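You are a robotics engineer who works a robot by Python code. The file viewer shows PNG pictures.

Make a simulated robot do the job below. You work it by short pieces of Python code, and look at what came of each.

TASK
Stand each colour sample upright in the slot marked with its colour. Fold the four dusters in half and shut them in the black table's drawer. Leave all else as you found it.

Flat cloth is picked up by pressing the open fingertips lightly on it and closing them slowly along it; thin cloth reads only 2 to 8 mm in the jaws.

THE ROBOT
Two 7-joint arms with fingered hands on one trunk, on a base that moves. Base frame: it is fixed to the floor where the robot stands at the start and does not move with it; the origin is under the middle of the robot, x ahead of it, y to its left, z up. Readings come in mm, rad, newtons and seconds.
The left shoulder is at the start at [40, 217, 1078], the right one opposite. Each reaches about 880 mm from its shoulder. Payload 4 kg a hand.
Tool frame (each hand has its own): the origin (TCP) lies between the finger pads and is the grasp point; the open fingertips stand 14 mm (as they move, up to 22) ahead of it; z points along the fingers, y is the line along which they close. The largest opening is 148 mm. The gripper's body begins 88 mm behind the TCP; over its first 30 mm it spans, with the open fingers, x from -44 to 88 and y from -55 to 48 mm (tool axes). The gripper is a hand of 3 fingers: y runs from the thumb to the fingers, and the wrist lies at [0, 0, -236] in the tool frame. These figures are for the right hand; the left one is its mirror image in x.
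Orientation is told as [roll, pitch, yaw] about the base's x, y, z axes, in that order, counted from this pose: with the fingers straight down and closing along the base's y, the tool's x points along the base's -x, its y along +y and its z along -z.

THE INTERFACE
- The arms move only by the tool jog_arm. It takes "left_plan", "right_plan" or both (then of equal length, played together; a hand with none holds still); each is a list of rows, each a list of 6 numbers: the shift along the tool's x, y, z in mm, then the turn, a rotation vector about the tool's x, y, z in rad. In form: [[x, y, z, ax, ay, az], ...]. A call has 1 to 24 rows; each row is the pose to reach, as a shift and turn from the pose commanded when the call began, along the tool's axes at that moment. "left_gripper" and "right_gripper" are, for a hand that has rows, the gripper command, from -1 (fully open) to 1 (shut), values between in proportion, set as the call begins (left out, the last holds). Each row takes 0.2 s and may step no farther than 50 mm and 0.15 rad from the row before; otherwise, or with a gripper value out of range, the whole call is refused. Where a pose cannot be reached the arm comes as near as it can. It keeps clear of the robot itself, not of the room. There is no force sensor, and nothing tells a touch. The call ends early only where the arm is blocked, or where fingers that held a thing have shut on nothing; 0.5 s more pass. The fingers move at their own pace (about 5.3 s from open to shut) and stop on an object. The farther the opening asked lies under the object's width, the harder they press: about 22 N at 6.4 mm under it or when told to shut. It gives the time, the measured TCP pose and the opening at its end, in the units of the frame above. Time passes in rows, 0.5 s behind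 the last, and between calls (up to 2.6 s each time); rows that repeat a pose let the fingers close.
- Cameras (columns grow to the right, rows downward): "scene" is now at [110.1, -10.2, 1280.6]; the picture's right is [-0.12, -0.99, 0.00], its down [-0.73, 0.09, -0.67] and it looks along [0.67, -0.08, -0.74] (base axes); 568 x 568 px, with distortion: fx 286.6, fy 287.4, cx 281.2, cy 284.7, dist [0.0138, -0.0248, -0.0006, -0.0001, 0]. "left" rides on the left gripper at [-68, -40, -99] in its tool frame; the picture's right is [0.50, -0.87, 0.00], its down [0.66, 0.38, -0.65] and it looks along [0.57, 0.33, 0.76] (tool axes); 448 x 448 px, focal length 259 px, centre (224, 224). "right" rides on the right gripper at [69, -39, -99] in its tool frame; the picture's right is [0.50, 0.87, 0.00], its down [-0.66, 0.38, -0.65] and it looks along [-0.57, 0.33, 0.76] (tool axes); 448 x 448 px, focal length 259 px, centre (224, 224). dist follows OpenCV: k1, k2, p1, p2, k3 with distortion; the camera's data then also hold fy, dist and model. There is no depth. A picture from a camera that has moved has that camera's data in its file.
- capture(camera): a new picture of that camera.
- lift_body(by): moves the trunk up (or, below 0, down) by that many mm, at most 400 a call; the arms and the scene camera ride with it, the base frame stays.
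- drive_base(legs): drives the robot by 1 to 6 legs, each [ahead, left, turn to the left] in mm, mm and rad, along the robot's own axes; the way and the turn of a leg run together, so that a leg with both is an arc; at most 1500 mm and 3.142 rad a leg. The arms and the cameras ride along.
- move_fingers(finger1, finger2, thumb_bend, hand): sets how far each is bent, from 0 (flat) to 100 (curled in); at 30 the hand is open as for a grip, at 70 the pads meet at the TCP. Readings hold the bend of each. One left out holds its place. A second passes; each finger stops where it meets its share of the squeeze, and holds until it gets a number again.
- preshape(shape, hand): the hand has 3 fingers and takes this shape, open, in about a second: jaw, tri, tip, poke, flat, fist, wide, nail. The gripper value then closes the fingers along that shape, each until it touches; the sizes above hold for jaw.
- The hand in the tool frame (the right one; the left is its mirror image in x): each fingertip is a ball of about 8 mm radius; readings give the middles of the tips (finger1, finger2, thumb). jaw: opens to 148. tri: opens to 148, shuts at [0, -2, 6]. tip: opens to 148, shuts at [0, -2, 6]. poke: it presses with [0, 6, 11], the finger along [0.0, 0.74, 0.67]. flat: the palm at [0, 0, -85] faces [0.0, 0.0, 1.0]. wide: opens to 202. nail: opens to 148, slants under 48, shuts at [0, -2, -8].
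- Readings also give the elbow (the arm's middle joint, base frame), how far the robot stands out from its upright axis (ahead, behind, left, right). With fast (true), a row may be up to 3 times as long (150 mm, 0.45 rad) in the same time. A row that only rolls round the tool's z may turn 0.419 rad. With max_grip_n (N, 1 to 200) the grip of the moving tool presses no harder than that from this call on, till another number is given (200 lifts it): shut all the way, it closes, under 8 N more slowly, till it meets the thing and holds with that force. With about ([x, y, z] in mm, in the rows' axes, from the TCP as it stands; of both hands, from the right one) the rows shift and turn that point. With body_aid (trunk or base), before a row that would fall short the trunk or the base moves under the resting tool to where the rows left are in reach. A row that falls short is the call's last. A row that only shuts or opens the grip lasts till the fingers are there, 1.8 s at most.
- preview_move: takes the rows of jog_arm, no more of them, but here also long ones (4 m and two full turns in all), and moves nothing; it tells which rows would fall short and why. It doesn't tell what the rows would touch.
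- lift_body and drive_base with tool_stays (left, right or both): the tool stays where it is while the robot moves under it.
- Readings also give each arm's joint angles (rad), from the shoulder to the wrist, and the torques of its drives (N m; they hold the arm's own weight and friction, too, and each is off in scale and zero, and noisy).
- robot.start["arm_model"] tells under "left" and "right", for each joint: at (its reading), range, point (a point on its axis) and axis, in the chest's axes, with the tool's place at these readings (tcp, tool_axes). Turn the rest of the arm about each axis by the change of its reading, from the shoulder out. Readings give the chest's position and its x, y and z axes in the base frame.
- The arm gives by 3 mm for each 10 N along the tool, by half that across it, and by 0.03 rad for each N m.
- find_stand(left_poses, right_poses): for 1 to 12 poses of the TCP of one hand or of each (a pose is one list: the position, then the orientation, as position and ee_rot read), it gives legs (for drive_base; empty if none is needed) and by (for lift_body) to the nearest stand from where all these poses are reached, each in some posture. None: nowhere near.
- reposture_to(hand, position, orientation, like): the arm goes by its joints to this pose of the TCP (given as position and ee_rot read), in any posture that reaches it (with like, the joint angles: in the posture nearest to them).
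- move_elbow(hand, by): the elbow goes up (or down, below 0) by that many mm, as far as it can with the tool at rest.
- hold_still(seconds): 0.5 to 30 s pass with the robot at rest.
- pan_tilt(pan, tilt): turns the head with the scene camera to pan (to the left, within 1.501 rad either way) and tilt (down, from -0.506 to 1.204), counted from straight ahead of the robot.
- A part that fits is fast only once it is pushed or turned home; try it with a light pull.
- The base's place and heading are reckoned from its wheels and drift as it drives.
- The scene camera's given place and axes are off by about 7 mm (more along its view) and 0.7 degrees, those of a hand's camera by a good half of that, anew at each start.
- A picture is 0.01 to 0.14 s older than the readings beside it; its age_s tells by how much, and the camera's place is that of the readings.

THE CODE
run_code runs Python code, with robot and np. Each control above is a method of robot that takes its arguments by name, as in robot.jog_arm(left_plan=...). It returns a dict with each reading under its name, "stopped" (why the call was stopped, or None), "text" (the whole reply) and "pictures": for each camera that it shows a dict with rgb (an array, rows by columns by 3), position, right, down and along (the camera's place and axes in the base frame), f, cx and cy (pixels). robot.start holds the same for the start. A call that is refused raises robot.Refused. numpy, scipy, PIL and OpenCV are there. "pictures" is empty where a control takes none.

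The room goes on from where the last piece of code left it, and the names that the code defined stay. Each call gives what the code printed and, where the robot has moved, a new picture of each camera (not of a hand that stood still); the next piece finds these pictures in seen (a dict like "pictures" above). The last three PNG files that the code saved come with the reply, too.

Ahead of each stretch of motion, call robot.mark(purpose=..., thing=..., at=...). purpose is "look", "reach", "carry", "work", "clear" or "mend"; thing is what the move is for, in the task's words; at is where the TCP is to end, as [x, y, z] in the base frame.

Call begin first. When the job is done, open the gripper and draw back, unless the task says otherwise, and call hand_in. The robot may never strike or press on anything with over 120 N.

Request:
begin()

```text
The code runs in /workdir/runs/start0.
time: 0.0
left_position: [506.5, 196.4, 891.3]
left_ee_rot: [-0.002, -0.002, 0.0]
left_grip_width: 147.8
left_shape: jaw
left_bend: [30.0, 30.0, 30.0]
left_fingertips: [[-70.9, 40.7, 5.7], [71.3, 40.8, 6.9], [0.9, -82.3, 6.5]]
left_joint angles: [1.628, 0.684, -1.487, 1.745, -2.208, 2.065, -1.201]
left_joint torques: [21.88, -0.08, 9.24, -0.24, -0.1, -0.01, -0.09]
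left_elbow: [341.0, 424.0, 1097.0]
right_position: [410.1, -189.4, 829.7]
right_ee_rot: [0.0, 0.002, 0.002]
right_grip_width: 147.8
right_shape: jaw
right_bend: [30.0, 30.0, 30.0]
right_fingertips: [[71.0, 41.0, 6.3], [-70.4, 41.1, 5.6], [-0.3, -82.1, 6.1]]
right_joint angles: [1.393, 0.778, -1.37, 2.15, -2.358, 2.103, 2.206]
right_joint torques: [15.81, 1.16, 6.42, 0.52, -0.01, -0.07, 0.19]
right_elbow: [317.0, -452.0, 1034.0]
trunk travel left (down, up): [-247.0, 259.0]
robot x, y, heading: [-0.6, 1.2, -0.001]
stands out: [600.0, 280.0, 490.0, 520.0]
chest position: [4.9, -0.1, 1076.7]
chest axes: [[1.0, 0.0, -0.0046], [0.0, 1.0, 0.0001], [0.0046, -0.0001, 1.0]]
head pan, tilt: [-0.119, 0.827]
at 0 s; pictures: scene, right, left
```

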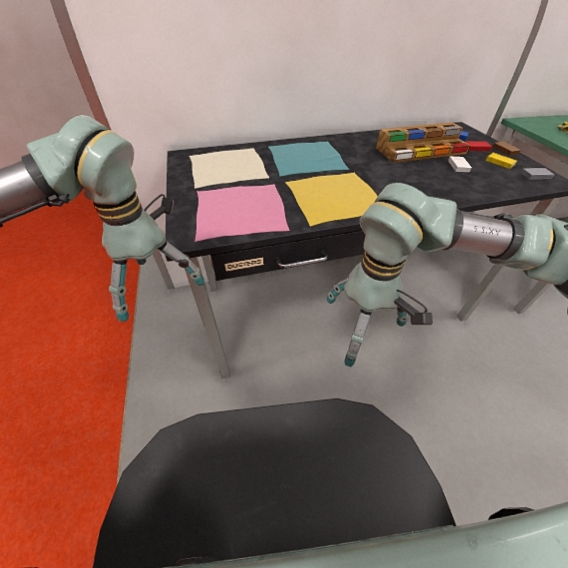

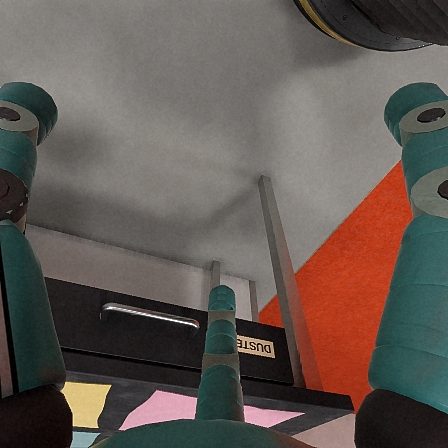

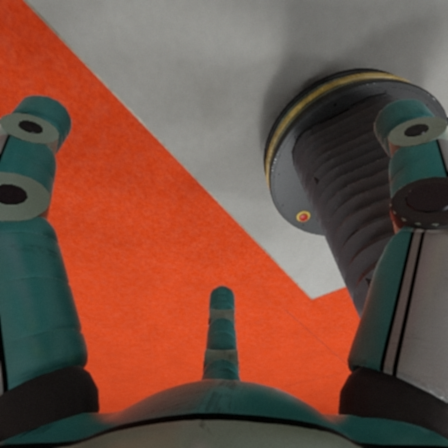

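```python
import numpy as np, cv2, json, os
from PIL import Image
s=robot.start
print(s.keys())
for k,v in s.items():
    if k not in('pictures','text'): print(k,v)
for c,p in s['pictures'].items():
    print(c,{k:(v if k!='rgb' else v.shape) for k,v in p.items()})
im=s['pictures']['scene']['rgb']
Image.fromarray(im[100:300,350:568]).resize((218*5,1000),Image.BICUBIC).save('a.png')
Image.fromarray(im[120:300,150:400]).resize((250*5,900),Image.BICUBIC).save('b.png')
print(os.listdir('.'))
print([x for x in dir(robot) if not x.startswith('_')])
```

```text
dict_keys(['stopped', 'text', 'time', 'left_position', 'left_ee_rot', 'left_grip_width', 'left_shape', 'left_bend', 'left_fingertips', 'left_joint angles', 'left_joint torques', 'left_elbow', 'right_position', 'right_ee_rot', 'right_grip_width', 'right_shape', 'right_bend', 'right_fingertips', 'right_joint angles', 'right_joint torques', 'right_elbow', 'trunk travel left (down, up)', 'robot x, y, heading', 'stands out', 'chest position', 'chest axes', 'head pan, tilt', 'pictures', 'arm_model'])
stopped None
time 0.0
left_position [506.5, 196.4, 891.3]
left_ee_rot [-0.002, -0.002, 0.0]
left_grip_width 147.8
left_shape jaw
left_bend [30.0, 30.0, 30.0]
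left_fingertips [[-70.9, 40.7, 5.7], [71.3, 40.8, 6.9], [0.9, -82.3, 6.5]]
left_joint angles [1.628, 0.684, -1.487, 1.745, -2.208, 2.065, -1.201]
left_joint torques [21.88, -0.08, 9.24, -0.24, -0.1, -0.01, -0.09]
left_elbow [341.0, 424.0, 1097.0]
right_position [410.1, -189.4, 829.7]
right_ee_rot [0.0, 0.002, 0.002]
right_grip_width 147.8
right_shape jaw
right_bend [30.0, 30.0, 30.0]
right_fingertips [[71.0, 41.0, 6.3], [-70.4, 41.1, 5.6], [-0.3, -82.1, 6.1]]
right_joint angles [1.393, 0.778, -1.37, 2.15, -2.358, 2.103, 2.206]
right_joint torques [15.81, 1.16, 6.42, 0.52, -0.01, -0.07, 0.19]
right_elbow [317.0, -452.0, 1034.0]
trunk travel left (down, up) [-247.0, 259.0]
robot x, y, heading [-0.6, 1.2, -0.001]
stands out [600.0, 280.0, 490.0, 520.0]
chest position [4.9, -0.1, 1076.7]
chest axes [[1.0, 0.0, -0.0046], [0.0, 1.0, 0.0001], [0.0046, -0.0001, 1.0]]
head pan, tilt [-0.119, 0.827]
arm_model {'left': {'at': [1.62822, 0.68365, -1.4865, 1.74498, -2.20767, 2.06542, -1.20166], 'range': [[-1.15192, 2.96706], [-0.40143, 2.56563], [-2.56563, 2.56563], [0.03491, 2.51327], [-2.86234, 2.86234], [-2.86234, 2.86234], [-3.00197, 3.00197]], 'point': [[35.1, 146.5, 1.0], [35.1, 216.6, 1.0], [119.9, 285.8, 6.2], [336.4, 424.1, 22.2], [405.2, 361.4, 34.3], [495.7, 197.0, 55.6], [496.3, 196.9, 0.6]], 'axis': [[0.0, -1.0, 0.0001], [-0.0619, 0.0001, 0.9981], [-0.7738, -0.6316, -0.048], [0.1147, -0.0653, -0.9912], [-0.4794, 0.8703, -0.1128], [0.3068, 0.8088, 0.5017], [-0.0107, 0.0022, 0.9999]], 'slides': [False, False, False, False, False, False, False], 'tcp': [498.3, 196.5, -180.1], 'tool_axes': [[-0.9999, -0.0003, -0.0107], [-0.0003, 1.0, -0.0022], [0.0107, -0.0022, -0.9999]]}, 'right': {'at': [1.39225, 0.77894, -1.37026, 2.15094, -2.35846, 2.10295, 2.20557], 'range': [[-1.15192,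 2.96706], [-0.40143, 2.56563], [-2.56563, 2.56563], [0.03491, 2.51327], [-2.86234, 2.86234], [-2.86234, 2.86234], [-3.00197, 3.00197]], 'point': [[35.1, -146.3, 1.0], [35.1, -216.5, 1.0], [111.9, -293.5, -12.5], [312.5, -452.1, -41.6], [360.7, -372.2, -31.7], [400.7, -189.3, -6.8], [401.1, -189.3, -61.8]], 'axis': [[0.0, -1.0, 0.0001], [-0.173, -0.0001, -0.9849], [0.7009, -0.7026, -0.1231], [0.0317, -0.1417, 0.9894], [0.2118, 0.9684, 0.1319], [-0.5103, 0.6968, -0.5041], [0.0077, 0.0, -1.0]], 'slides': [False, False, False, False, False, False, False], 'tcp': [402.5, -189.3, -242.5], 'tool_axes': [[-1.0, -0.0009, -0.0077], [-0.0009, 1.0, 0.0], [0.0077, 0.0, -1.0]]}}
scene {'position': array([ 110.1,  -10.2, 1280.6]), 'right': array([-1.191e-01, -9.929e-01,  5.000e-04]), 'down': array([-0.7339,  0.0877, -0.6735]), 'along': array([ 0.6687, -0.0805, -0.7392]), 'f': 286.6, 'cx': 281.2, 'cy': 284.7, 'fy': 287.4, 'dist': array([ 0.0138, -0.0248, -0.0006, -0.0001,  0.    ]), 'model': 'radial', 'age_s': 0.083, 'rgb': (568, 568, 3)}
right {'position': array([ 341.7, -228.9,  929.1]), 'right': array([-5.009e-01,  8.655e-01, -1.000e-04]), 'down': array([0.6554, 0.3794, 0.653 ]), 'along': array([ 0.5653,  0.3271, -0.7573]), 'f': 258.7, 'cx': 224.0, 'cy': 224.0, 'age_s': 0.078, 'rgb': (448, 448, 3)}
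left {'position': array([574.8, 157.7, 990.6]), 'right': array([-0.4996, -0.8662,  0.0012]), 'down': array([-0.6569,  0.3798,  0.6513]), 'along': array([-0.5646,  0.3246, -0.7588]), 'f': 258.7, 'cx': 224.0, 'cy': 224.0, 'age_s': 0.08, 'rgb': (448, 448, 3)}
['now.json', '.link', '.new', 'a.png', '.mark', '.shown', 'printed.txt', 'pics', 'b.png']
['Refused', 'start']
at 0 s; pictures: a.png, b.png
```

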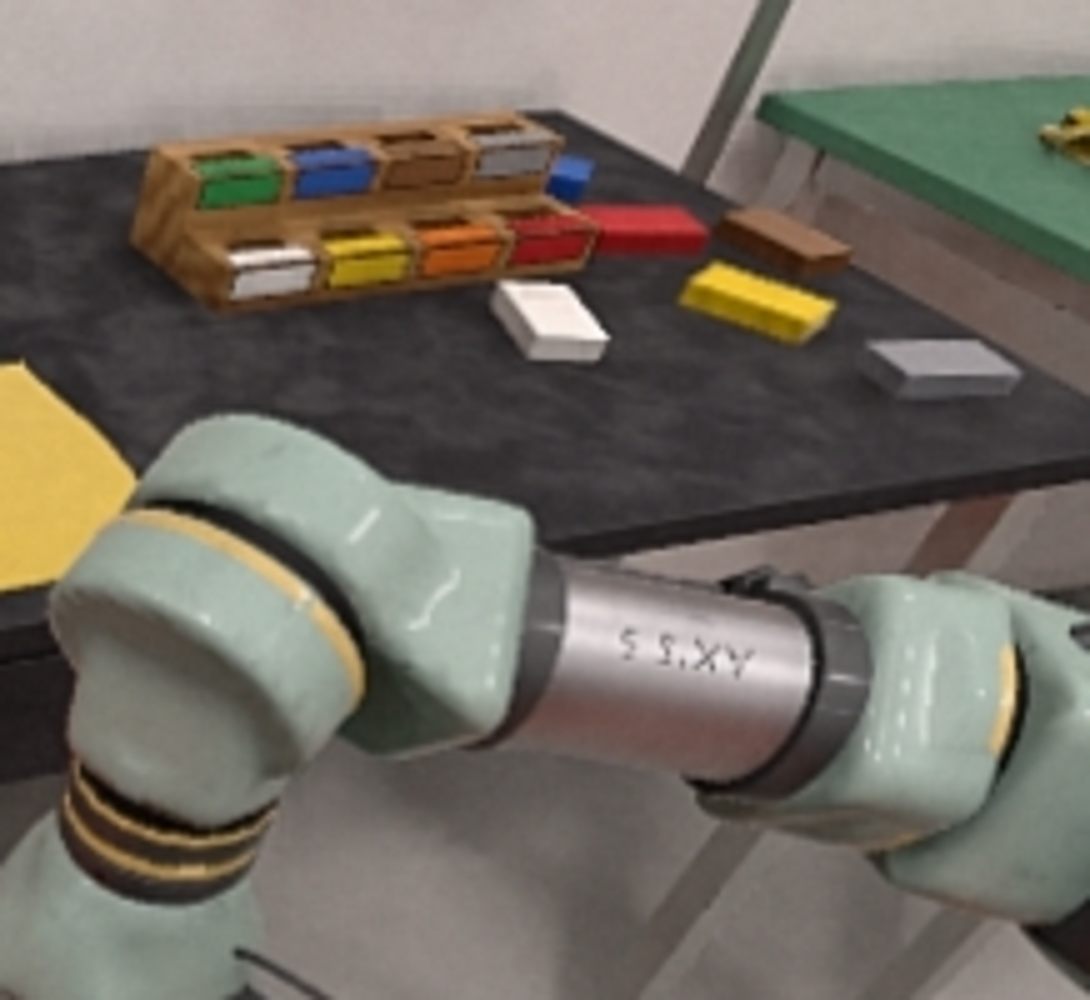

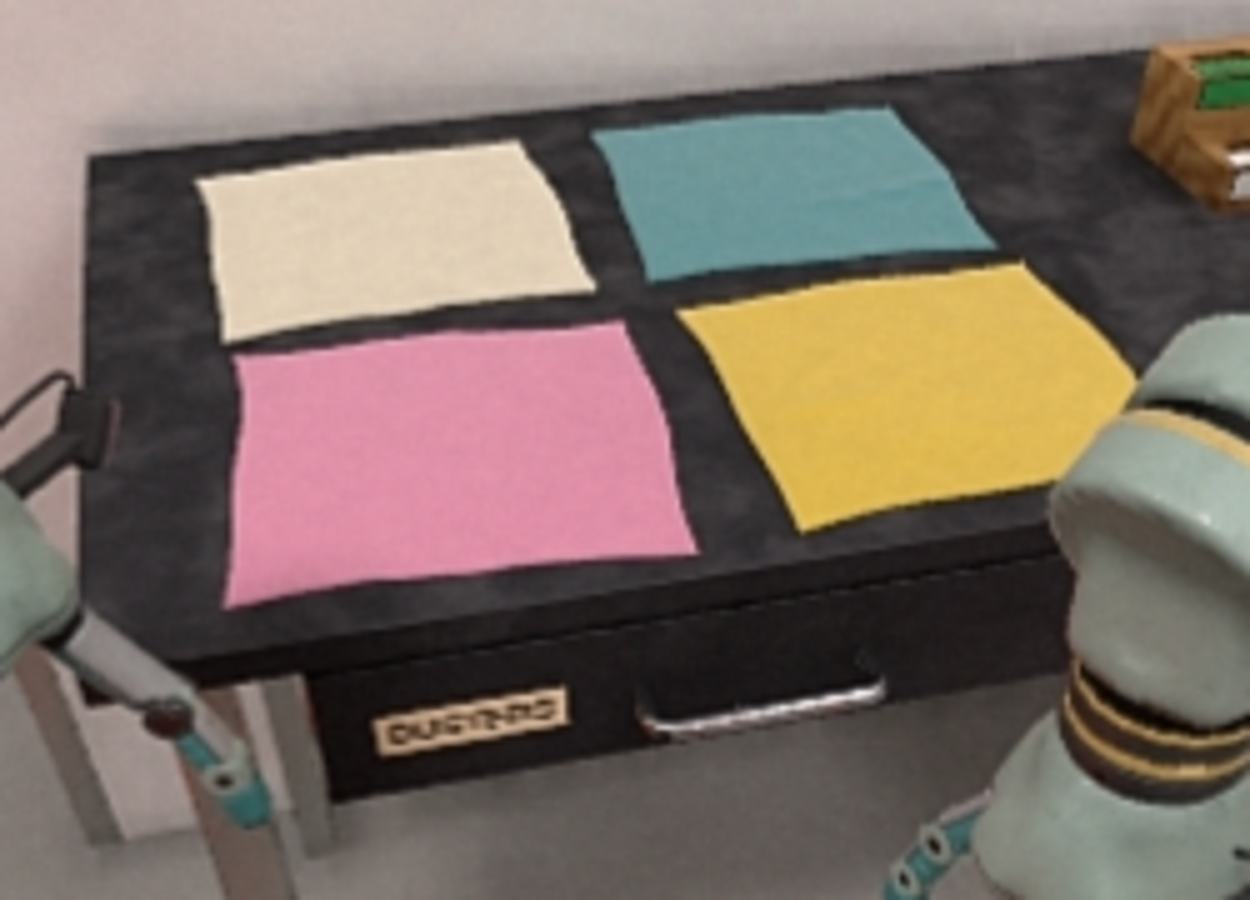

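```python
from scipy.spatial.transform import Rotation as Rot
from scipy.optimize import least_squares
np.set_printoptions(precision=3,suppress=True,linewidth=160)
def ray(p,u,v):
    fx=p['f'];fy=p.get('fy',fx)
    if 'dist' in p and p['dist'] is not None:
        K=np.array([[fx,0,p['cx']],[0,fy,p['cy']],[0,0,1.]])
        x,y=cv2.undistortPoints(np.array([[[u,v]]],float),K,np.array(p['dist'],float))[0,0]
    else: x,y=(u-p['cx'])/fx,(v-p['cy'])/fy
    d=np.array(p['right'])*x+np.array(p['down'])*y+np.array(p['along'])
    return np.array(p['position'],float),d/np.linalg.norm(d)
def onz(p,u,v,z):
    o,d=ray(p,u,v);return o+d*(z-o[2])/d[2]
def proj(p,P):
    P=np.atleast_2d(np.array(P,float))-np.array(p['position'])
    R=np.array([p['right'],p['down'],p['along']]);Q=P@R.T
    x=Q[:,0]/Q[:,2];y=Q[:,1]/Q[:,2]
    if 'dist' in p and p['dist'] is not None:
        k1,k2,p1,p2,k3=p['dist'];r2=x*x+y*y;f=1+k1*r2+k2*r2**2+k3*r2**3
        x,y=x*f+2*p1*x*y+p2*(r2+2*x*x),y*f+p1*(r2+2*y*y)+2*p2*x*y
    return np.squeeze(np.c_[x*p['f']+p['cx'],y*p.get('fy',p['f'])+p['cy']])
def tri(*obs):
    A=np.zeros((3,3));b=np.zeros(3)
    for p,u,v in obs:
        o,d=ray(p,u,v);M=np.eye(3)-np.outer(d,d);A+=M;b+=M@o
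    X=np.linalg.solve(A,b)
    return X,[np.round(proj(p,X)-[u,v],1) for p,u,v in obs]
def crop(p,x0,y0,x1,y1,name,sc=None,gain=1.0,gamma=1.0,pts=None,grid=True):
    im=p['rgb'] if isinstance(p,dict) else p
    if sc is None: sc=max(1,int(1100/max(x1-x0,y1-y0)))
    c=cv2.resize(np.ascontiguousarray(im[y0:y1,x0:x1]),None,fx=sc,fy=sc,interpolation=cv2.INTER_CUBIC)
    c=np.ascontiguousarray((np.clip((c/255.*gain),0,1)**gamma*255).astype(np.uint8))
    if grid:
        st=10 if max(x1-x0,y1-y0)<=160 else (20 if max(x1-x0,y1-y0)<=330 else 50)
        for x in range((x0//st+1)*st,x1,st):
            X=int((x-x0+.5)*sc);cv2.line(c,(X,0),(X,8),(255,255,0),1);cv2.putText(c,str(x),(X-12,20),0,.38,(0,255,255),1)
        for y in range((y0//st+1)*st,y1,st):
            Y=int((y-y0+.5)*sc);cv2.line(c,(0,Y),(8,Y),(255,255,0),1);cv2.putText(c,str(y),(10,Y+4),0,.38,(0,255,255),1)
        for x in range((x0//st+1)*st,x1,st):
            for y in range((y0//st+1)*st,y1,st):
                cv2.circle(c,(int((x-x0+.5)*sc),int((y-y0+.5)*sc)),1,(0,255,255),-1)
    if pts is not None:
        for q in np.atleast_2d(pts):
            cv2.drawMarker(c,(int((q[0]-x0+.5)*sc),int((q[1]-y0+.5)*sc)),(255,0,255),cv2.MARKER_CROSS,9,1)
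    Image.fromarray(c).save(name)
S0=s['pictures']['scene'];R0=s['pictures']['right']
crop(R0,60,270,380,448,'a.png',gamma=.7)
crop(S0,170,200,350,290,'b.png',gamma=.7)
print(onz(S0,225,377,0),onz(R0,265,176,0))
```

```text
[722.016 180.281   0.   ] [727.004 187.671   0.   ]
at 0 s; pictures: a.png, b.png
```

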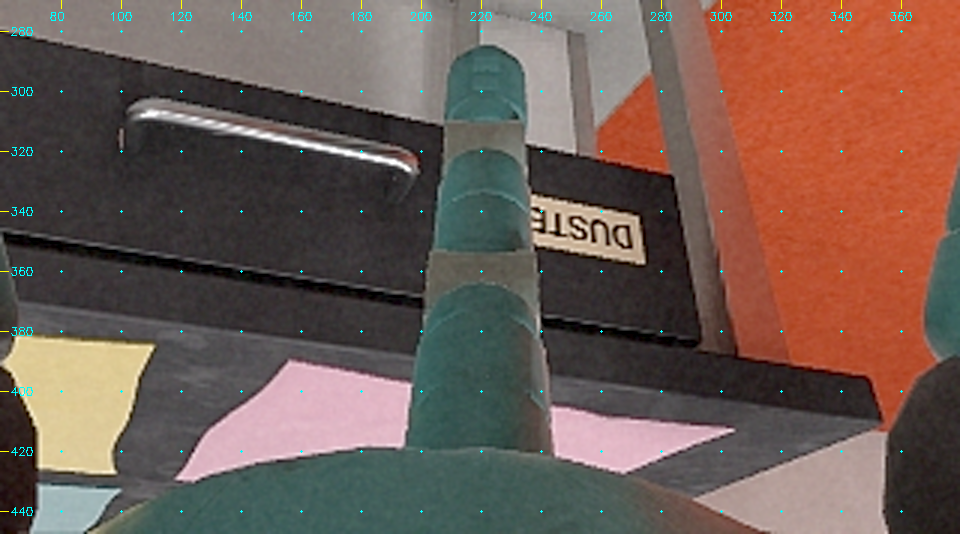

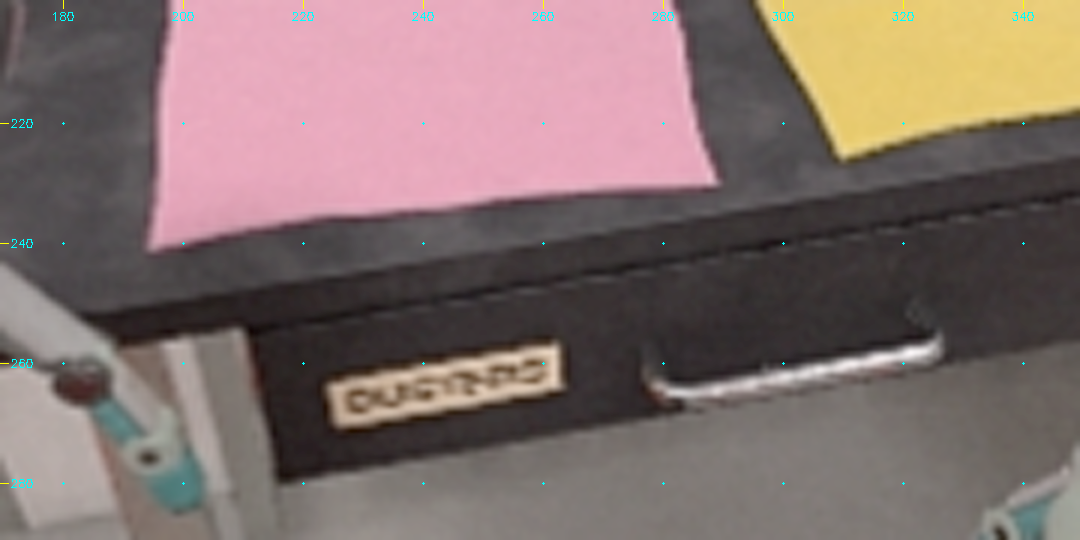

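```python
for n,a,b in [('pinkFL',(194,241.3),(305,412.5)),('pinkFR',(289.5,230),(156,389.5)),('yelFL',(310,226.3),(111,384)),('labelTL',(224,263),(275,358)),('labelBL',(225.5,271),(273.5,341)),('drawerBL',(215.5,280),(284,329)),('hL',(279,265),(197,323)),('hR',(325,258.5),(104,306)),('pinkBR',(275,184),(118,429)),('yelBL',(285,182),(97,427))]:
    print(n,tri((S0,*a),(R0,*b)))
for z in (760,780,800):
    print(z)
    for n,a in dict(tBL=(167.5,151.5),tBR=(462,122),tF1=(183,251),tF2=(350,226),tF3=(568,191),white=(460,162),grey=(538,172),rackL=(393,162),rackR=(467,153),blue=(464,135),brown=(508,148)).items():
        print(n,onz(S0,*a,z))
```

```text
pinkFL (array([716.843, 143.378, 808.244]), [array([ 0.2, -0.7]), array([ 0.7, -1.1])])
pinkFR (array([ 732.192, -108.228,  809.392]), [array([ 0.2, -0.4]), array([ 0.8, -0.7])])
yelFL (array([ 741.736, -166.195,  809.369]), [array([ 0.3, -0.3]), array([ 1. , -0.6])])
labelTL (array([694.047,  75.797, 744.605]), [array([ 0.1, -0.4]), array([ 0.5, -0.7])])
labelBL (array([691.458,  75.733, 716.67 ]), [array([ 0.1, -0.5]), array([ 0.5, -0.6])])
drawerBL (array([692.998, 108.499, 684.407]), [array([ 0.2, -0.9]), array([ 0.8, -1.1])])
hL (array([690.466, -74.399, 723.774]), [array([ 0.2, -0.5]), array([ 0.7, -0.8])])
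hR (array([ 697.51 , -209.414,  730.343]), [array([ 1. , -1.3]), array([ 3.4, -1.9])])
pinkBR (array([976.06 , -94.248, 810.874]), [array([ 0.1, -0.1]), array([ 0.2, -0.2])])
yelBL (array([ 991.473, -129.773,  808.145]), [array([ 0.3, -0.3]), array([ 0.8, -0.6])])
760
tBL [1392.973  320.442  760.   ]
tBR [ 1582.321 -1115.865   760.   ]
tF1 [736.879 185.952 760.   ]
tF2 [ 793.399 -301.264  760.   ]
tF3 [  907.586 -1140.322   760.   ]
white [1156.091 -860.076  760.   ]
grey [ 1048.037 -1127.382   760.   ]
rackL [1186.176 -590.724  760.   ]
rackR [1232.559 -935.697  760.   ]
blue [ 1419.271 -1031.273   760.   ]
brown [ 1265.017 -1150.611   760.   ]
780
tBL [1343.689  307.739  780.   ]
tBR [ 1525.762 -1073.389   780.   ]
tF1 [712.8   178.416 780.   ]
tF2 [ 767.148 -290.082  780.   ]
tF3 [  876.949 -1096.906   780.   ]
white [1115.907 -827.426  780.   ]
grey [ 1012.004 -1084.463   780.   ]
rackL [1144.836 -568.422  780.   ]
rackR [1189.438 -900.142  780.   ]
blue [1368.976 -992.046  780.   ]
brown [ 1220.648 -1106.799   780.   ]
800
tBL [1294.404  295.037  800.   ]
tBR [ 1469.204 -1030.912   800.   ]
tF1 [688.721 170.881 800.   ]
tF2 [ 740.898 -278.9    800.   ]
tF3 [  846.311 -1053.49    800.   ]
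white [1075.722 -794.776  800.   ]
grey [  975.971 -1041.544   800.   ]
rackL [1103.496 -546.12   800.   ]
rackR [1146.316 -864.587  800.   ]
blue [1318.682 -952.82   800.   ]
brown [ 1176.279 -1062.988   800.   ]
at 0 s; pictures: none, as the robot has not moved
```

```python
robot.mark(purpose='look',thing='colour samples and rack',at=[410,-189,830])
r=robot.pan_tilt(pan=-0.75,tilt=0.62)
print(r['text'])
S1=robot.capture(camera='scene')['pictures']['scene']
crop(S1,170,150,400,300,'a.png')
```

```text
time: 1.4
left_position: [506.6, 196.4, 890.9]
left_ee_rot: [-0.002, 0.0, 0.0]
left_grip_width: 147.8
left_shape: jaw
left_bend: [30.0, 30.0, 30.0]
left_fingertips: [[-70.9, 40.7, 5.7], [71.3, 40.8, 6.9], [0.9, -82.3, 6.5]]
left_joint angles: [1.628, 0.682, -1.487, 1.744, -2.208, 2.065, -1.203]
left_joint torques: [21.93, -0.36, 9.25, -0.15, -0.08, 0.01, -0.1]
left_elbow: [342.0, 424.0, 1097.0]
right_position: [410.1, -189.4, 829.4]
right_ee_rot: [0.0, 0.002, 0.002]
right_grip_width: 147.8
right_shape: jaw
right_bend: [30.0, 30.0, 30.0]
right_fingertips: [[71.0, 41.0, 6.3], [-70.4, 41.1, 5.6], [-0.3, -82.1, 6.1]]
right_joint angles: [1.391, 0.778, -1.37, 2.15, -2.358, 2.103, 2.204]
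right_joint torques: [15.68, 0.89, 6.2, 0.94, 0.05, -0.04, 0.13]
right_elbow: [317.0, -452.0, 1033.0]
trunk travel left (down, up): [-247.0, 259.0]
robot x, y, heading: [-0.6, 1.2, -0.001]
stands out: [600.0, 280.0, 490.0, 520.0]
chest position: [4.9, -0.1, 1076.7]
chest axes: [[1.0, 0.0, -0.0046], [0.0, 1.0, 0.0001], [0.0046, -0.0001, 1.0]]
head pan, tilt: [-0.749, 0.621]
at 1 s; pictures: scene, a.png
```

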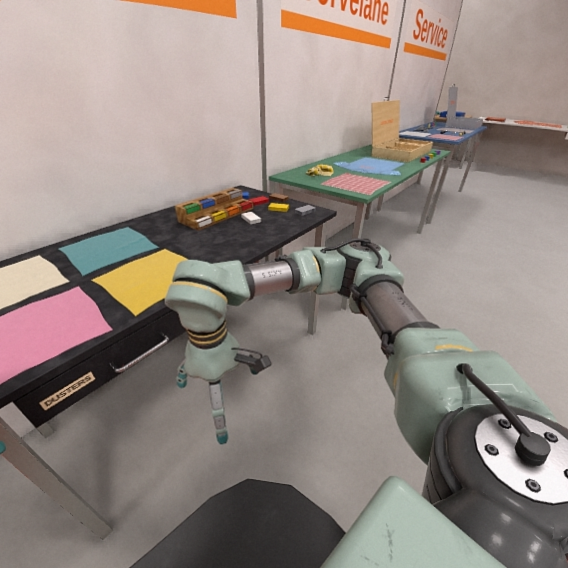

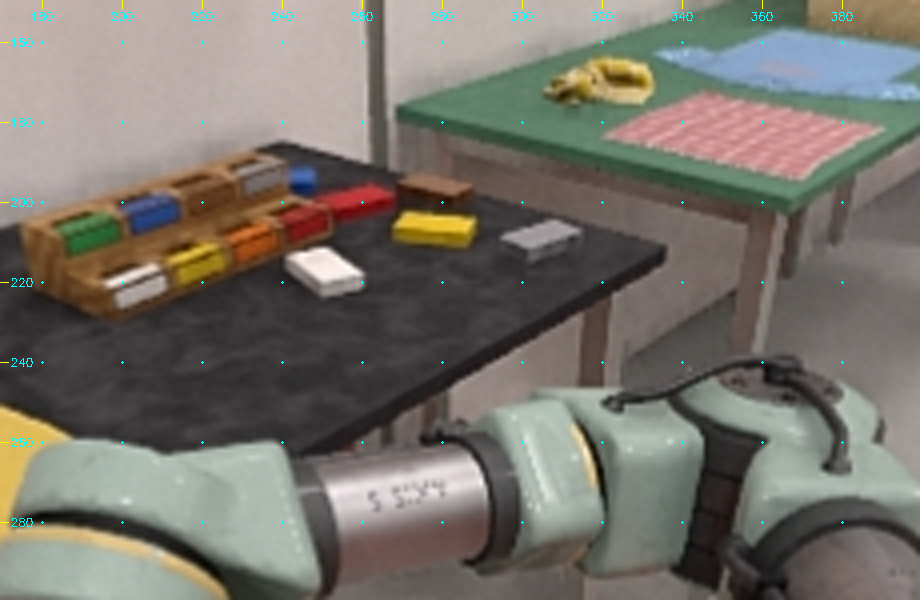

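```python
ZT=808
for n,a in dict(tFR=(336,211),tBR=(238,185),rackFL=(198,230),rackBL=(177,221),rackFR=(252,208)).items(): print(n,onz(S1,*a,ZT))
for n,a in dict(white=(251,215.5),grey=(305,207.5),yel=(278,204.5),brown=(278,195.5),red=(258,198.5),blue=(245,192)).items(): print(n,onz(S1,*a,ZT+18))
print('leg',onz(S1,311,334,0),onz(S1,104,537,0))
for n,a in dict(w1=(241,213.5),w2=(251.5,211),w3=(260.5,217),w4=(250.5,220)).items(): print(n,onz(S1,*a,ZT+18))
print(onz(S1,250.5,224,ZT))
```

```text
tFR [  842.437 -1102.548   808.   ]
tBR [ 1457.635 -1002.833   808.   ]
rackFL [1087.688 -539.533  808.   ]
rackBL [1225.145 -519.137  808.   ]
rackFR [1129.483 -844.089  808.   ]
white [1026.913 -759.201  826.   ]
grey [ 935.586 -994.913  826.   ]
yel [1045.24  -930.674  826.   ]
brown [ 1136.448 -1014.035   826.   ]
red [1169.547 -913.657  826.   ]
blue [1288.841 -925.777  826.   ]
leg [  899.891 -1073.939     0.   ] [724.989 195.903   0.   ]
w1 [1073.124 -741.127  826.   ]
w2 [1065.139 -791.916  826.   ]
w3 [ 987.435 -778.595  826.   ]
w4 [ 991.084 -728.539  826.   ]
[ 992.777 -728.493  808.   ]
at 1 s; pictures: none, as the robot has not moved
```

```python
print(S1['position'],S0['position'])
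for z in (300,600,800,900,1000,1100):
    print(z,[onz(S0,*a,z)[:2].round() for a in [(160,430),(197,414),(338,399),(374,405),(413,440)]],[onz(S1,*a,z)[:2].round() for a in [(246,479),(292,485),(336,521)]])
L0=s['pictures']['left']
crop(L0,240,40,448,400,'a.png',gamma=.7)
crop(S0,60,370,520,568,'b.png',gamma=.6)
for z in (50,100,200,300): print(z,[onz(L0,*a,z)[:2].round() for a in [(265,160),(300,95),(370,70),(290,222)]])
```

```text
[  95.   -64.5 1299.2] [ 110.1  -10.2 1280.6]
300 [array([426., 338.]), array([462., 225.]), array([ 454., -246.]), array([ 421., -361.]), array([ 303., -446.])] [array([ 435., -237.]), array([ 327., -330.]), array([ 180., -357.])]
600 [array([329., 231.]), array([354., 153.]), array([ 349., -174.]), array([ 326., -254.]), array([ 244., -312.])] [array([ 333., -185.]), array([ 258., -250.]), array([ 155., -269.])]
800 [array([265., 160.]), array([283., 105.]), array([ 279., -126.]), array([ 262., -182.]), array([ 205., -224.])] [array([ 265., -151.]), array([ 211., -197.]), array([ 138., -211.])]
900 [array([233., 125.]), array([247.,  81.]), array([ 244., -102.]), array([ 231., -146.]), array([ 185., -179.])] [array([ 231., -134.]), array([ 188., -170.]), array([ 129., -181.])]
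1000 [array([201.,  89.]), array([211.,  57.]), array([209., -78.]), array([ 199., -111.]), array([ 165., -135.])] [array([ 197., -116.]), array([ 165., -144.]), array([ 121., -152.])]
1100 [array([168.,  54.]), array([175.,  33.]), array([174., -54.]), array([167., -75.]), array([146., -90.])] [array([163., -99.]), array([ 141., -117.]), array([ 112., -123.])]
50 [array([ 83., 253.]), array([242.,  54.]), array([ 201., -163.]), array([-271.,  282.])]
100 [array([109., 248.]), array([259.,  60.]), array([ 221., -146.]), array([-227.,  275.])]
200 [array([161., 238.]), array([295.,  71.]), array([ 261., -112.]), array([-137.,  262.])]
300 [array([213., 228.]), array([330.,  82.]), array([300., -78.]), array([-47., 249.])]
at 1 s; pictures: a.png, b.png
```

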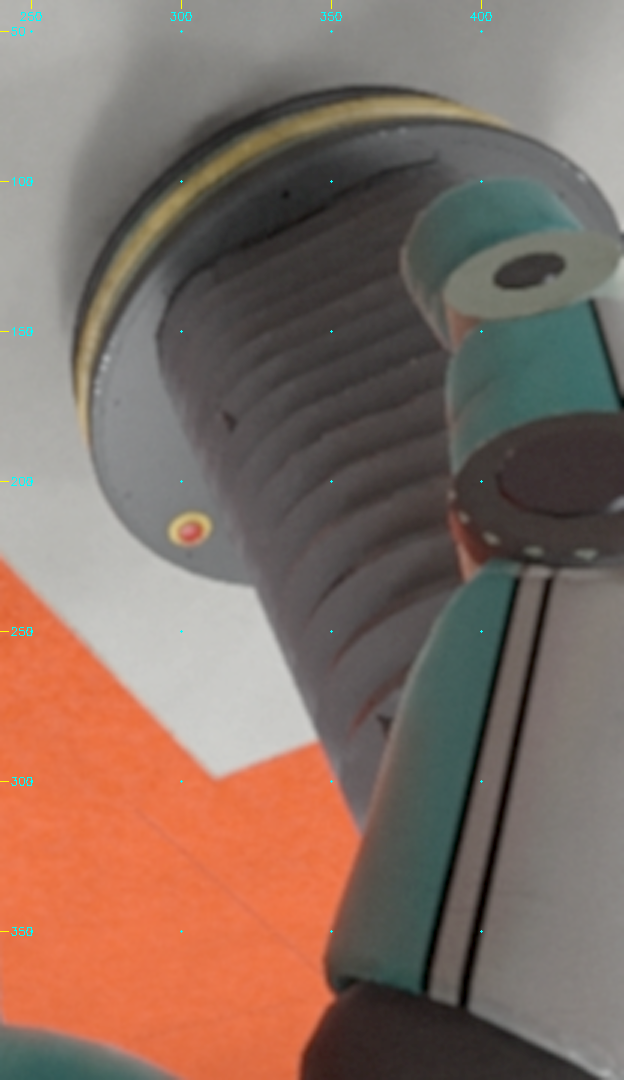

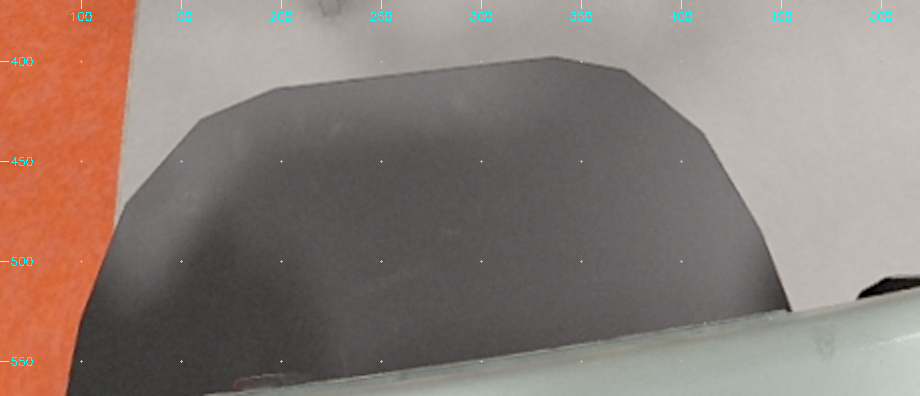

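```python
AM=s['arm_model']
T0=np.array([[-1,0,0],[0,1,0],[0,0,-1.]])
def rpy2R(e): return Rot.from_euler('xyz',e).as_matrix()@T0
def R2rpy(R): return Rot.from_matrix(R@T0.T).as_euler('xyz')
def rv(v): return Rot.from_rotvec(v).as_matrix()
def Rz(a): return rv([0,0,a])
def _rod(a,t):
    K=np.array([[0,-a[2],a[1]],[a[2],0,-a[0]],[-a[1],a[0],0]]);return np.eye(3)+np.sin(t)*K+(1-np.cos(t))*K@K
for h in AM:
    m=AM[h];m['P']=np.array(m['point']);m['A']=np.array(m['axis']);m['A']/=np.linalg.norm(m['A'],axis=1)[:,None];m['lo'],m['hi']=np.array(m['range']).T
    m['RT']=Rot.from_matrix(np.array(m['tool_axes']).T).as_matrix()
def fk(h,q,full=False):
    m=AM[h];R=np.eye(3);t=np.zeros(3);pts=[];ax=[]
    for i in range(7):
        pts.append(R@m['P'][i]+t);ax.append(R@m['A'][i])
        Ri=_rod(m['A'][i],q[i]-m['at'][i]);t=t+R@(m['P'][i]-Ri@m['P'][i]);R=R@Ri
    p=R@np.array(m['tcp'])+t
    return (p,R@m['RT'],np.array(pts),np.array(ax)) if full else (p,R@m['RT'])
def ik(h,p,R,q0,w=0.02,mar=0.06,it=80):
    m=AM[h];q=np.array(q0,float)
    for k in range(it):
        P,Rr,pts,ax=fk(h,q,True)
        e=np.r_[(p-P)/300,Rot.from_matrix(R@Rr.T).as_rotvec()]
        if np.linalg.norm(e)<5e-4:break
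        J=np.r_[np.cross(ax,P-pts).T/300,ax.T]
        free=np.ones(7,bool)
        for _ in range(3):
            Jf=J*free;dq=Jf.T@np.linalg.solve(Jf@Jf.T+w*w*np.eye(6),e)
            bad=((q<=m['lo']+mar+1e-9)&(dq<0))|((q>=m['hi']-mar-1e-9)&(dq>0))
            if not bad.any():break
            free&=~bad
        n=np.abs(dq).max()
        if n>.3:dq*=.3/n
        q=np.clip(q+dq,m['lo']+mar,m['hi']-mar)
    P,Rr=fk(h,q)
    return q,np.linalg.norm(p-P),np.linalg.norm(Rot.from_matrix(R@Rr.T).as_rotvec())
for h in AM:
    p,R,pts,ax=fk(h,s[h+'_joint angles'],True);C=np.array(s['chest axes']).T
    print(h,C@p+s['chest position'],s[h+'_position'],R2rpy(C@R),pts[1],pts[3],pts[5])
crop(S0,440,120,568,190,'a.png')
crop(S1,230,180,330,230,'b.png')
```

```text
left [502.424 196.661 894.073] [506.5, 196.4, 891.3] [-0.002 -0.006  0.001] [ 35.1 216.6   1. ] [336.334 424.205  22.114] [495.732 197.149  55.346]
right [ 406.593 -189.036  832.66 ] [410.1, -189.4, 829.7] [ 0.    -0.003  0.   ] [  35.1 -216.5    1. ] [ 312.75  -451.837  -41.422] [ 400.932 -189.051   -6.469]
at 1 s; pictures: a.png, b.png
```

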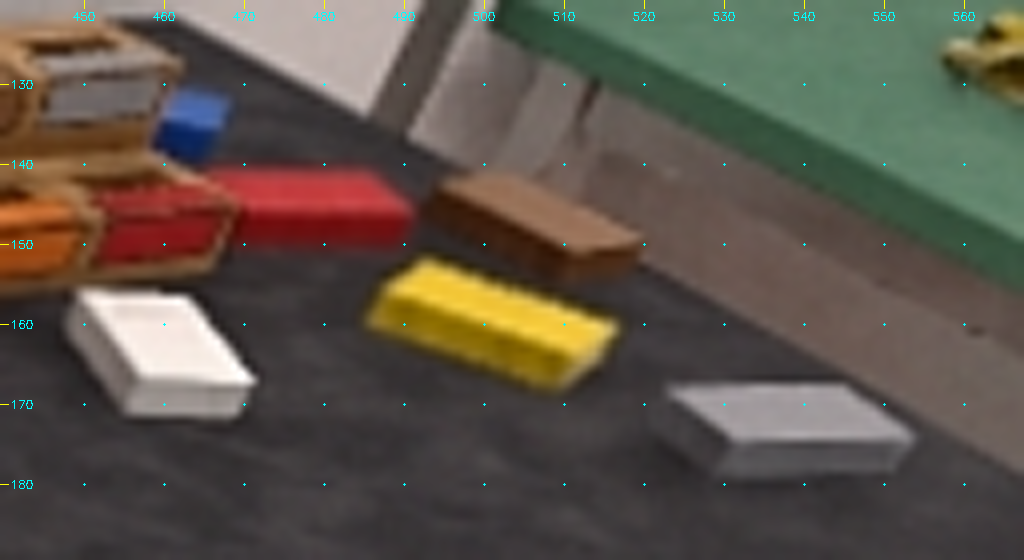

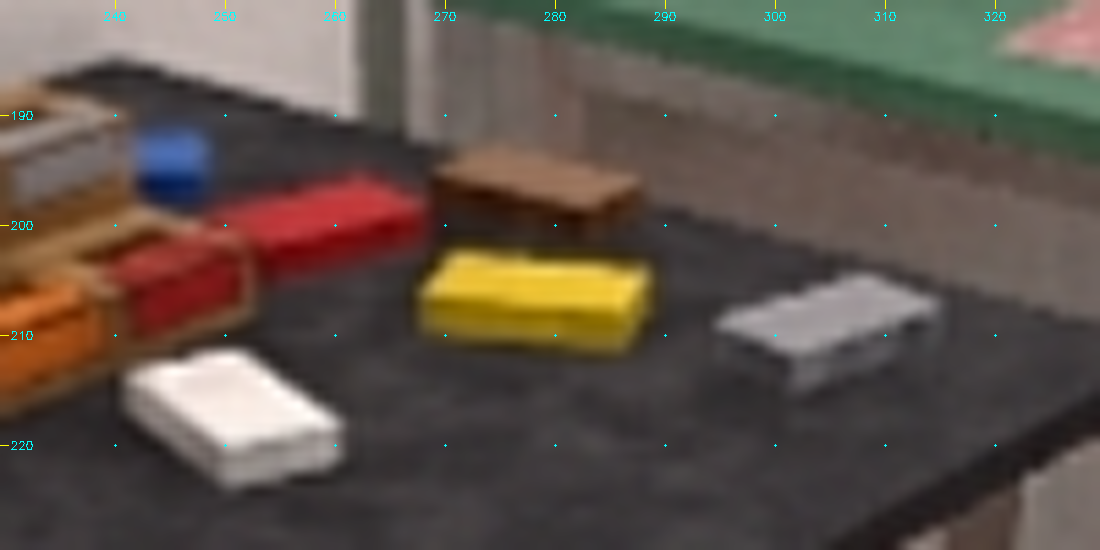

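```python
TH=0.1276;TO=np.array([842,-1103,0.])
def tab(P): return (np.array(P)-TO)@Rz(TH)
def untab(P): return Rz(TH)@np.array(P,float)+TO
C0=dict(white=[(449,155.5),(463,156),(471.5,167),(456.5,167.5)],yellow=[(492.5,151.8),(517,160),(511,164),(487,155.5)],grey=[(522.5,167.5),(545,167),(554,174),(531,174.5)],brown=[(494,142.5),(503,140.8),(520.5,149),(510.5,151)],red=[(465,141),(485.5,141),(491.5,145.5),(469,145.5)],blue=[(461,131),(466.5,131),(468,133),(464,136)])
for n,c in C0.items():
    P=np.array([tab(onz(S0,*a,ZT+19)) for a in c]);e=np.roll(P,-1,0)-P
    print(n,P.mean(0),np.linalg.norm(e,axis=1).round(),np.degrees(np.arctan2(e[:,1],e[:,0])).round())
print(np.linalg.norm(onz(S1,250.5,220,ZT+20)-onz(S1,250.5,224,ZT)),np.linalg.norm(onz(S1,250.5,220,ZT+18)-onz(S1,250.5,224,ZT)),np.linalg.norm(onz(S1,250.5,220,ZT+16)-onz(S1,250.5,224,ZT)))
```

```text
white [227.505 323.511 827.   ] [50. 86. 54. 94.] [-108.  161.   81.  -21.]
yellow [218.684 152.66  827.   ] [87. 52. 85. 49.] [-153.  115.   26.  -63.]
grey [107.642  98.664 827.   ] [88. 50. 88. 49.] [-99. 167.  81. -13.]
brown [303.613  51.443 827.   ] [50. 80. 55. 80.] [ -82. -173.   98.    4.]
red [347.955 150.515 827.   ] [84. 43. 90. 43.] [-102.  170.   78.  -18.]
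blue [451.687 129.452 827.   ] [24. 22. 45. 55.] [-102.  157.  122.  -25.]
20.920120922704648 18.079476041385224 16.386739259595362
at 1 s; pictures: none, as the robot has not moved
```

```python
def leg_to(cur,tgt):
    d=(Rz(-cur[2])@np.r_[np.array(tgt[:2])-cur[:2],0])[:2];th=tgt[2]-cur[2]
    if abs(th)<1e-4: return [float(d[0]),float(d[1]),0.]
    V=np.array([[np.sin(th),-(1-np.cos(th))],[1-np.cos(th),np.sin(th)]])/th
    v=np.linalg.solve(V,d);return [float(v[0]),float(v[1]),float(th)]
ST={}
def upd(r):
    for k,v in r.items():
        if k not in('pictures','text'): ST[k]=v
    if r.get('stopped'): print('STOPPED:',r['stopped'])
    return r
def cap(c): return robot.capture(camera=c)['pictures'][c]
upd(r)
tg=untab([-310,380,0]);tgt=[tg[0],tg[1],TH+0.45]
leg=leg_to(np.array(ST['robot x, y, heading']),tgt);print(tgt,leg)
hp=Rz(tgt[2])@np.array([410,-189,950])+[tg[0],tg[1],0]
robot.mark(purpose='reach',thing='colour samples',at=hp.round().tolist())
upd(robot.lift_body(by=120))
r=upd(robot.drive_base(legs=[leg]));print(r['text'])
```

```text
[np.float64(486.1637217599197), np.float64(-765.5380864627118), 0.5776] [252.17612224590172, -885.7962026421404, 0.5786]
time: 8.6
left_position: [810.1, -320.7, 1010.3]
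left_ee_rot: [-0.004, 0.0, 0.567]
left_grip_width: 147.8
left_shape: jaw
left_bend: [30.0, 30.0, 30.0]
left_fingertips: [[-70.9, 40.7, 5.7], [71.3, 40.8, 6.9], [0.9, -82.3, 6.5]]
left_joint angles: [1.621, 0.684, -1.484, 1.747, -2.211, 2.065, -1.199]
left_joint torques: [21.86, -1.02, 8.84, -0.48, -0.08, -0.01, -0.14]
left_elbow: [549.0, -218.0, 1217.0]
right_position: [935.9, -697.9, 949.0]
right_ee_rot: [0.0, 0.002, 0.567]
right_grip_width: 147.8
right_shape: jaw
right_bend: [30.0, 30.0, 30.0]
right_fingertips: [[71.0, 41.0, 6.3], [-70.4, 41.1, 5.6], [-0.3, -82.1, 6.1]]
right_joint angles: [1.382, 0.778, -1.365, 2.152, -2.367, 2.107, 2.203]
right_joint torques: [15.8, 1.43, 5.7, 0.86, 0.03, -0.1, 0.13]
right_elbow: [999.0, -970.0, 1152.0]
trunk travel left (down, up): [-369.0, 136.0]
robot x, y, heading: [491.6, -761.3, 0.563]
stands out: [600.0, 280.0, 490.0, 520.0]
chest position: [492.6, -754.9, 1198.0]
chest axes: [[0.8439, 0.5365, -0.0044], [-0.5365, 0.8439, -0.0009], [0.0032, 0.0031, 1.0]]
head pan, tilt: [-0.749, 0.621]
at 9 s; pictures: scene, right, left
```

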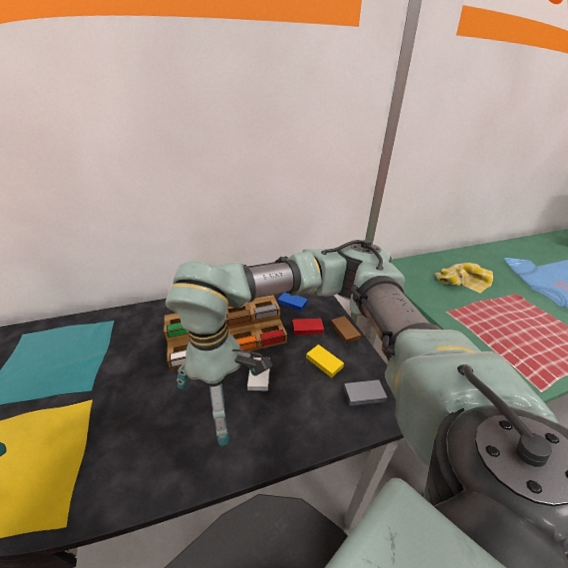

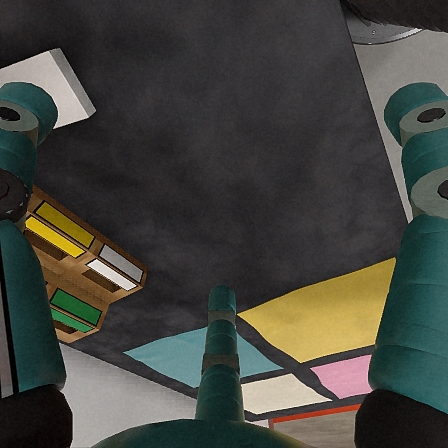

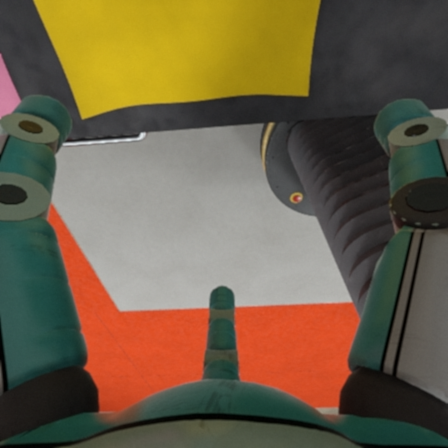

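```python
S2=seen['scene'];R2=seen['right'];L2=seen['left']
def multi(c,n=6):
    ps=[cap(c) for i in range(n)];p=dict(ps[0]);p['rgb']=np.mean([x['rgb'].astype(float) for x in ps],0).round().astype(np.uint8);return p
S2=multi('scene');R2=multi('right')
crop(S2,235,285,395,415,'a.png',gamma=.8)
crop(R2,10,170,170,350,'b.png',gamma=.7)
crop(R2,0,30,130,160,'c.png',gamma=.8)
print(S2['position'],R2['position'])
```

```text
[ 603.  -760.7 1420.6] [ 899.5 -767.7 1048.6]
at 9 s; pictures: a.png, b.png, c.png
```

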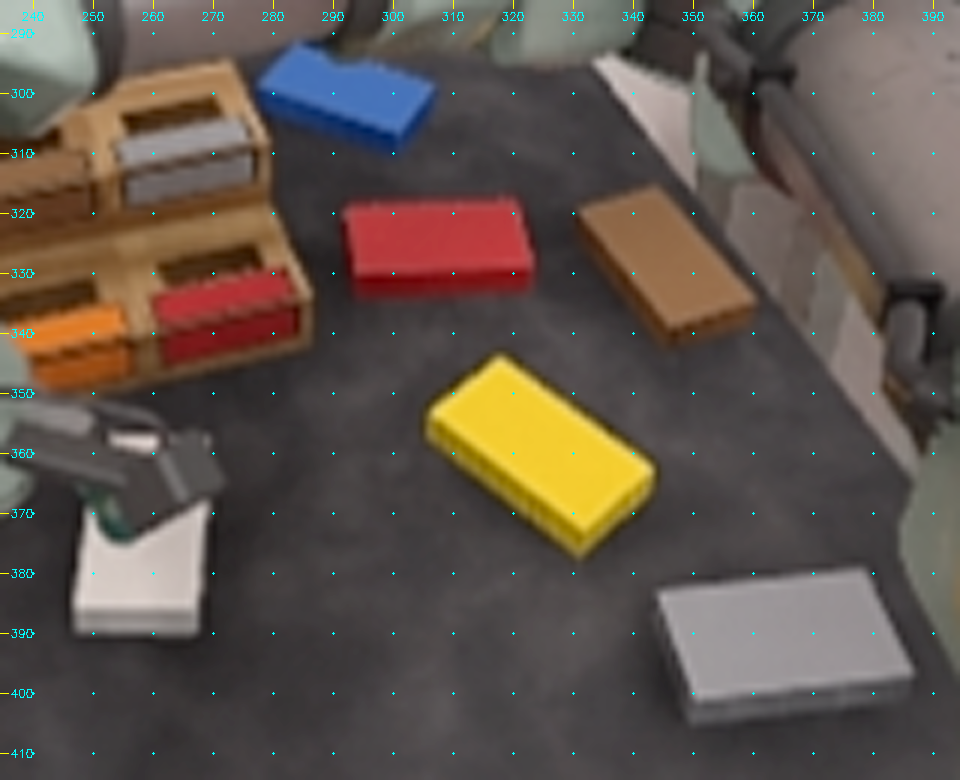

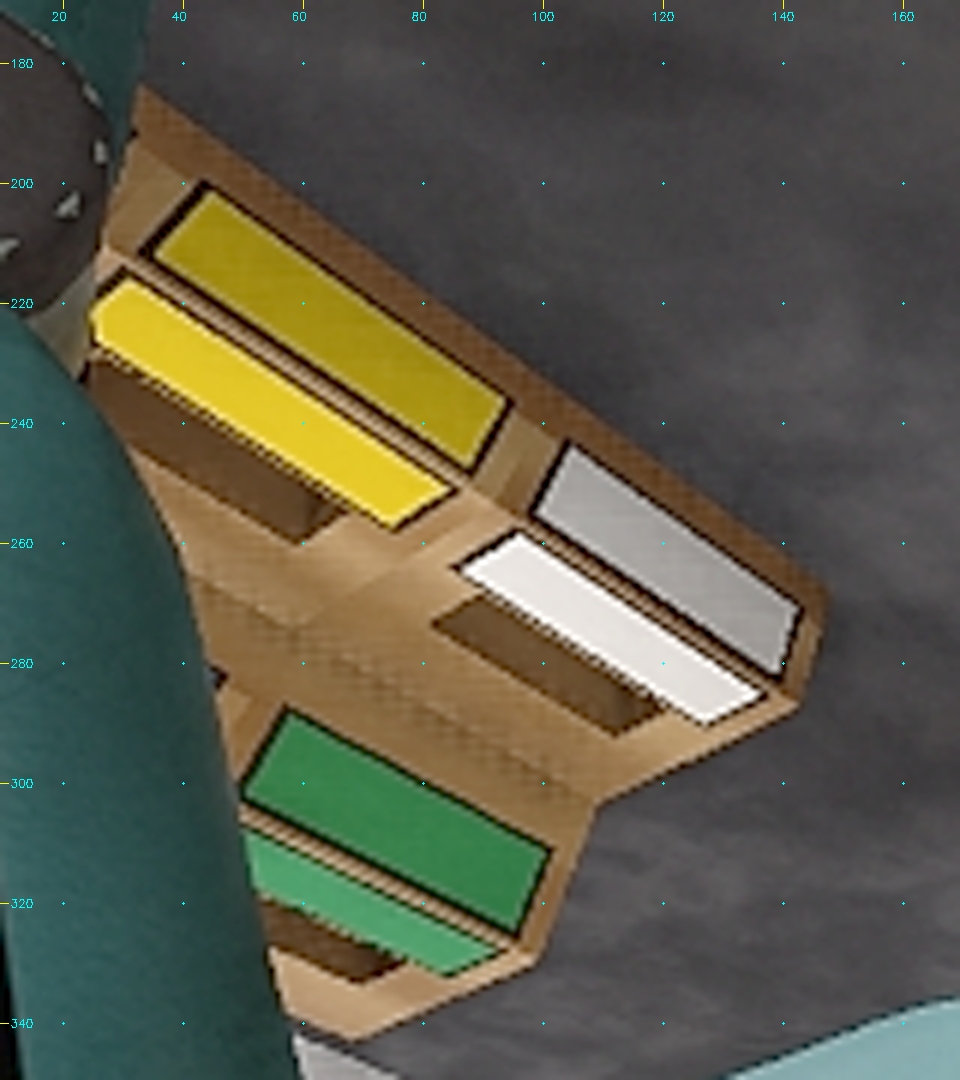

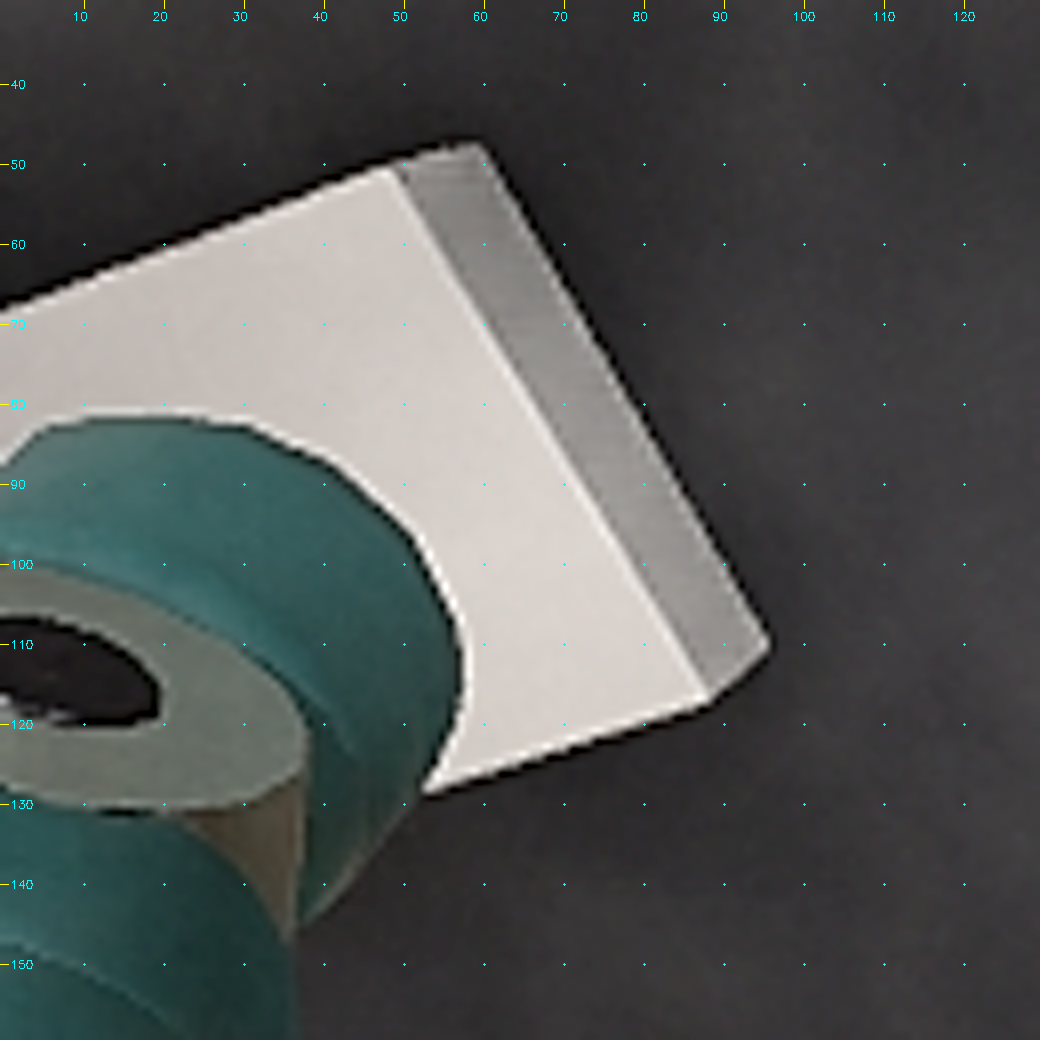

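```python
crop(S2,150,290,290,400,'a.png',gamma=.8)
crop(S2,0,310,130,440,'b.png',gamma=.8)
crop(R2,110,240,410,420,'c.png',gamma=.8)
for n,a,b in [('wTR',(267.6,385.7),(48.3,50.5)),('wTL',(246.7,385.7),(88,117.7)),('wBR',(267.3,390),(59.5,47)),('wBL',(246.7,390),(96,110.5))]:
    X,e=tri((S2,*a),(R2,*b));print(n,X,tab(X),e)
```

```text
wTR [1054.816 -810.84   771.15 ] [248.264 262.703 771.15 ] [array([ 0., -0.]), array([0., 0.])]
wTL [1063.541 -754.606  775.565] [264.074 317.369 775.565] [array([-1.1, -0.5]), array([-0.7, -3.4])]
wBR [1047.438 -808.932  763.864] [241.189 265.534 763.864] [array([ 0.1, -0. ]), array([0.2, 0.1])]
wBL [1061.503 -754.268  758.68 ] [262.096 317.964 758.68 ] [array([-0.7, -0.2]), array([-0.7, -2. ])]
at 9 s; pictures: a.png, b.png, c.png
```

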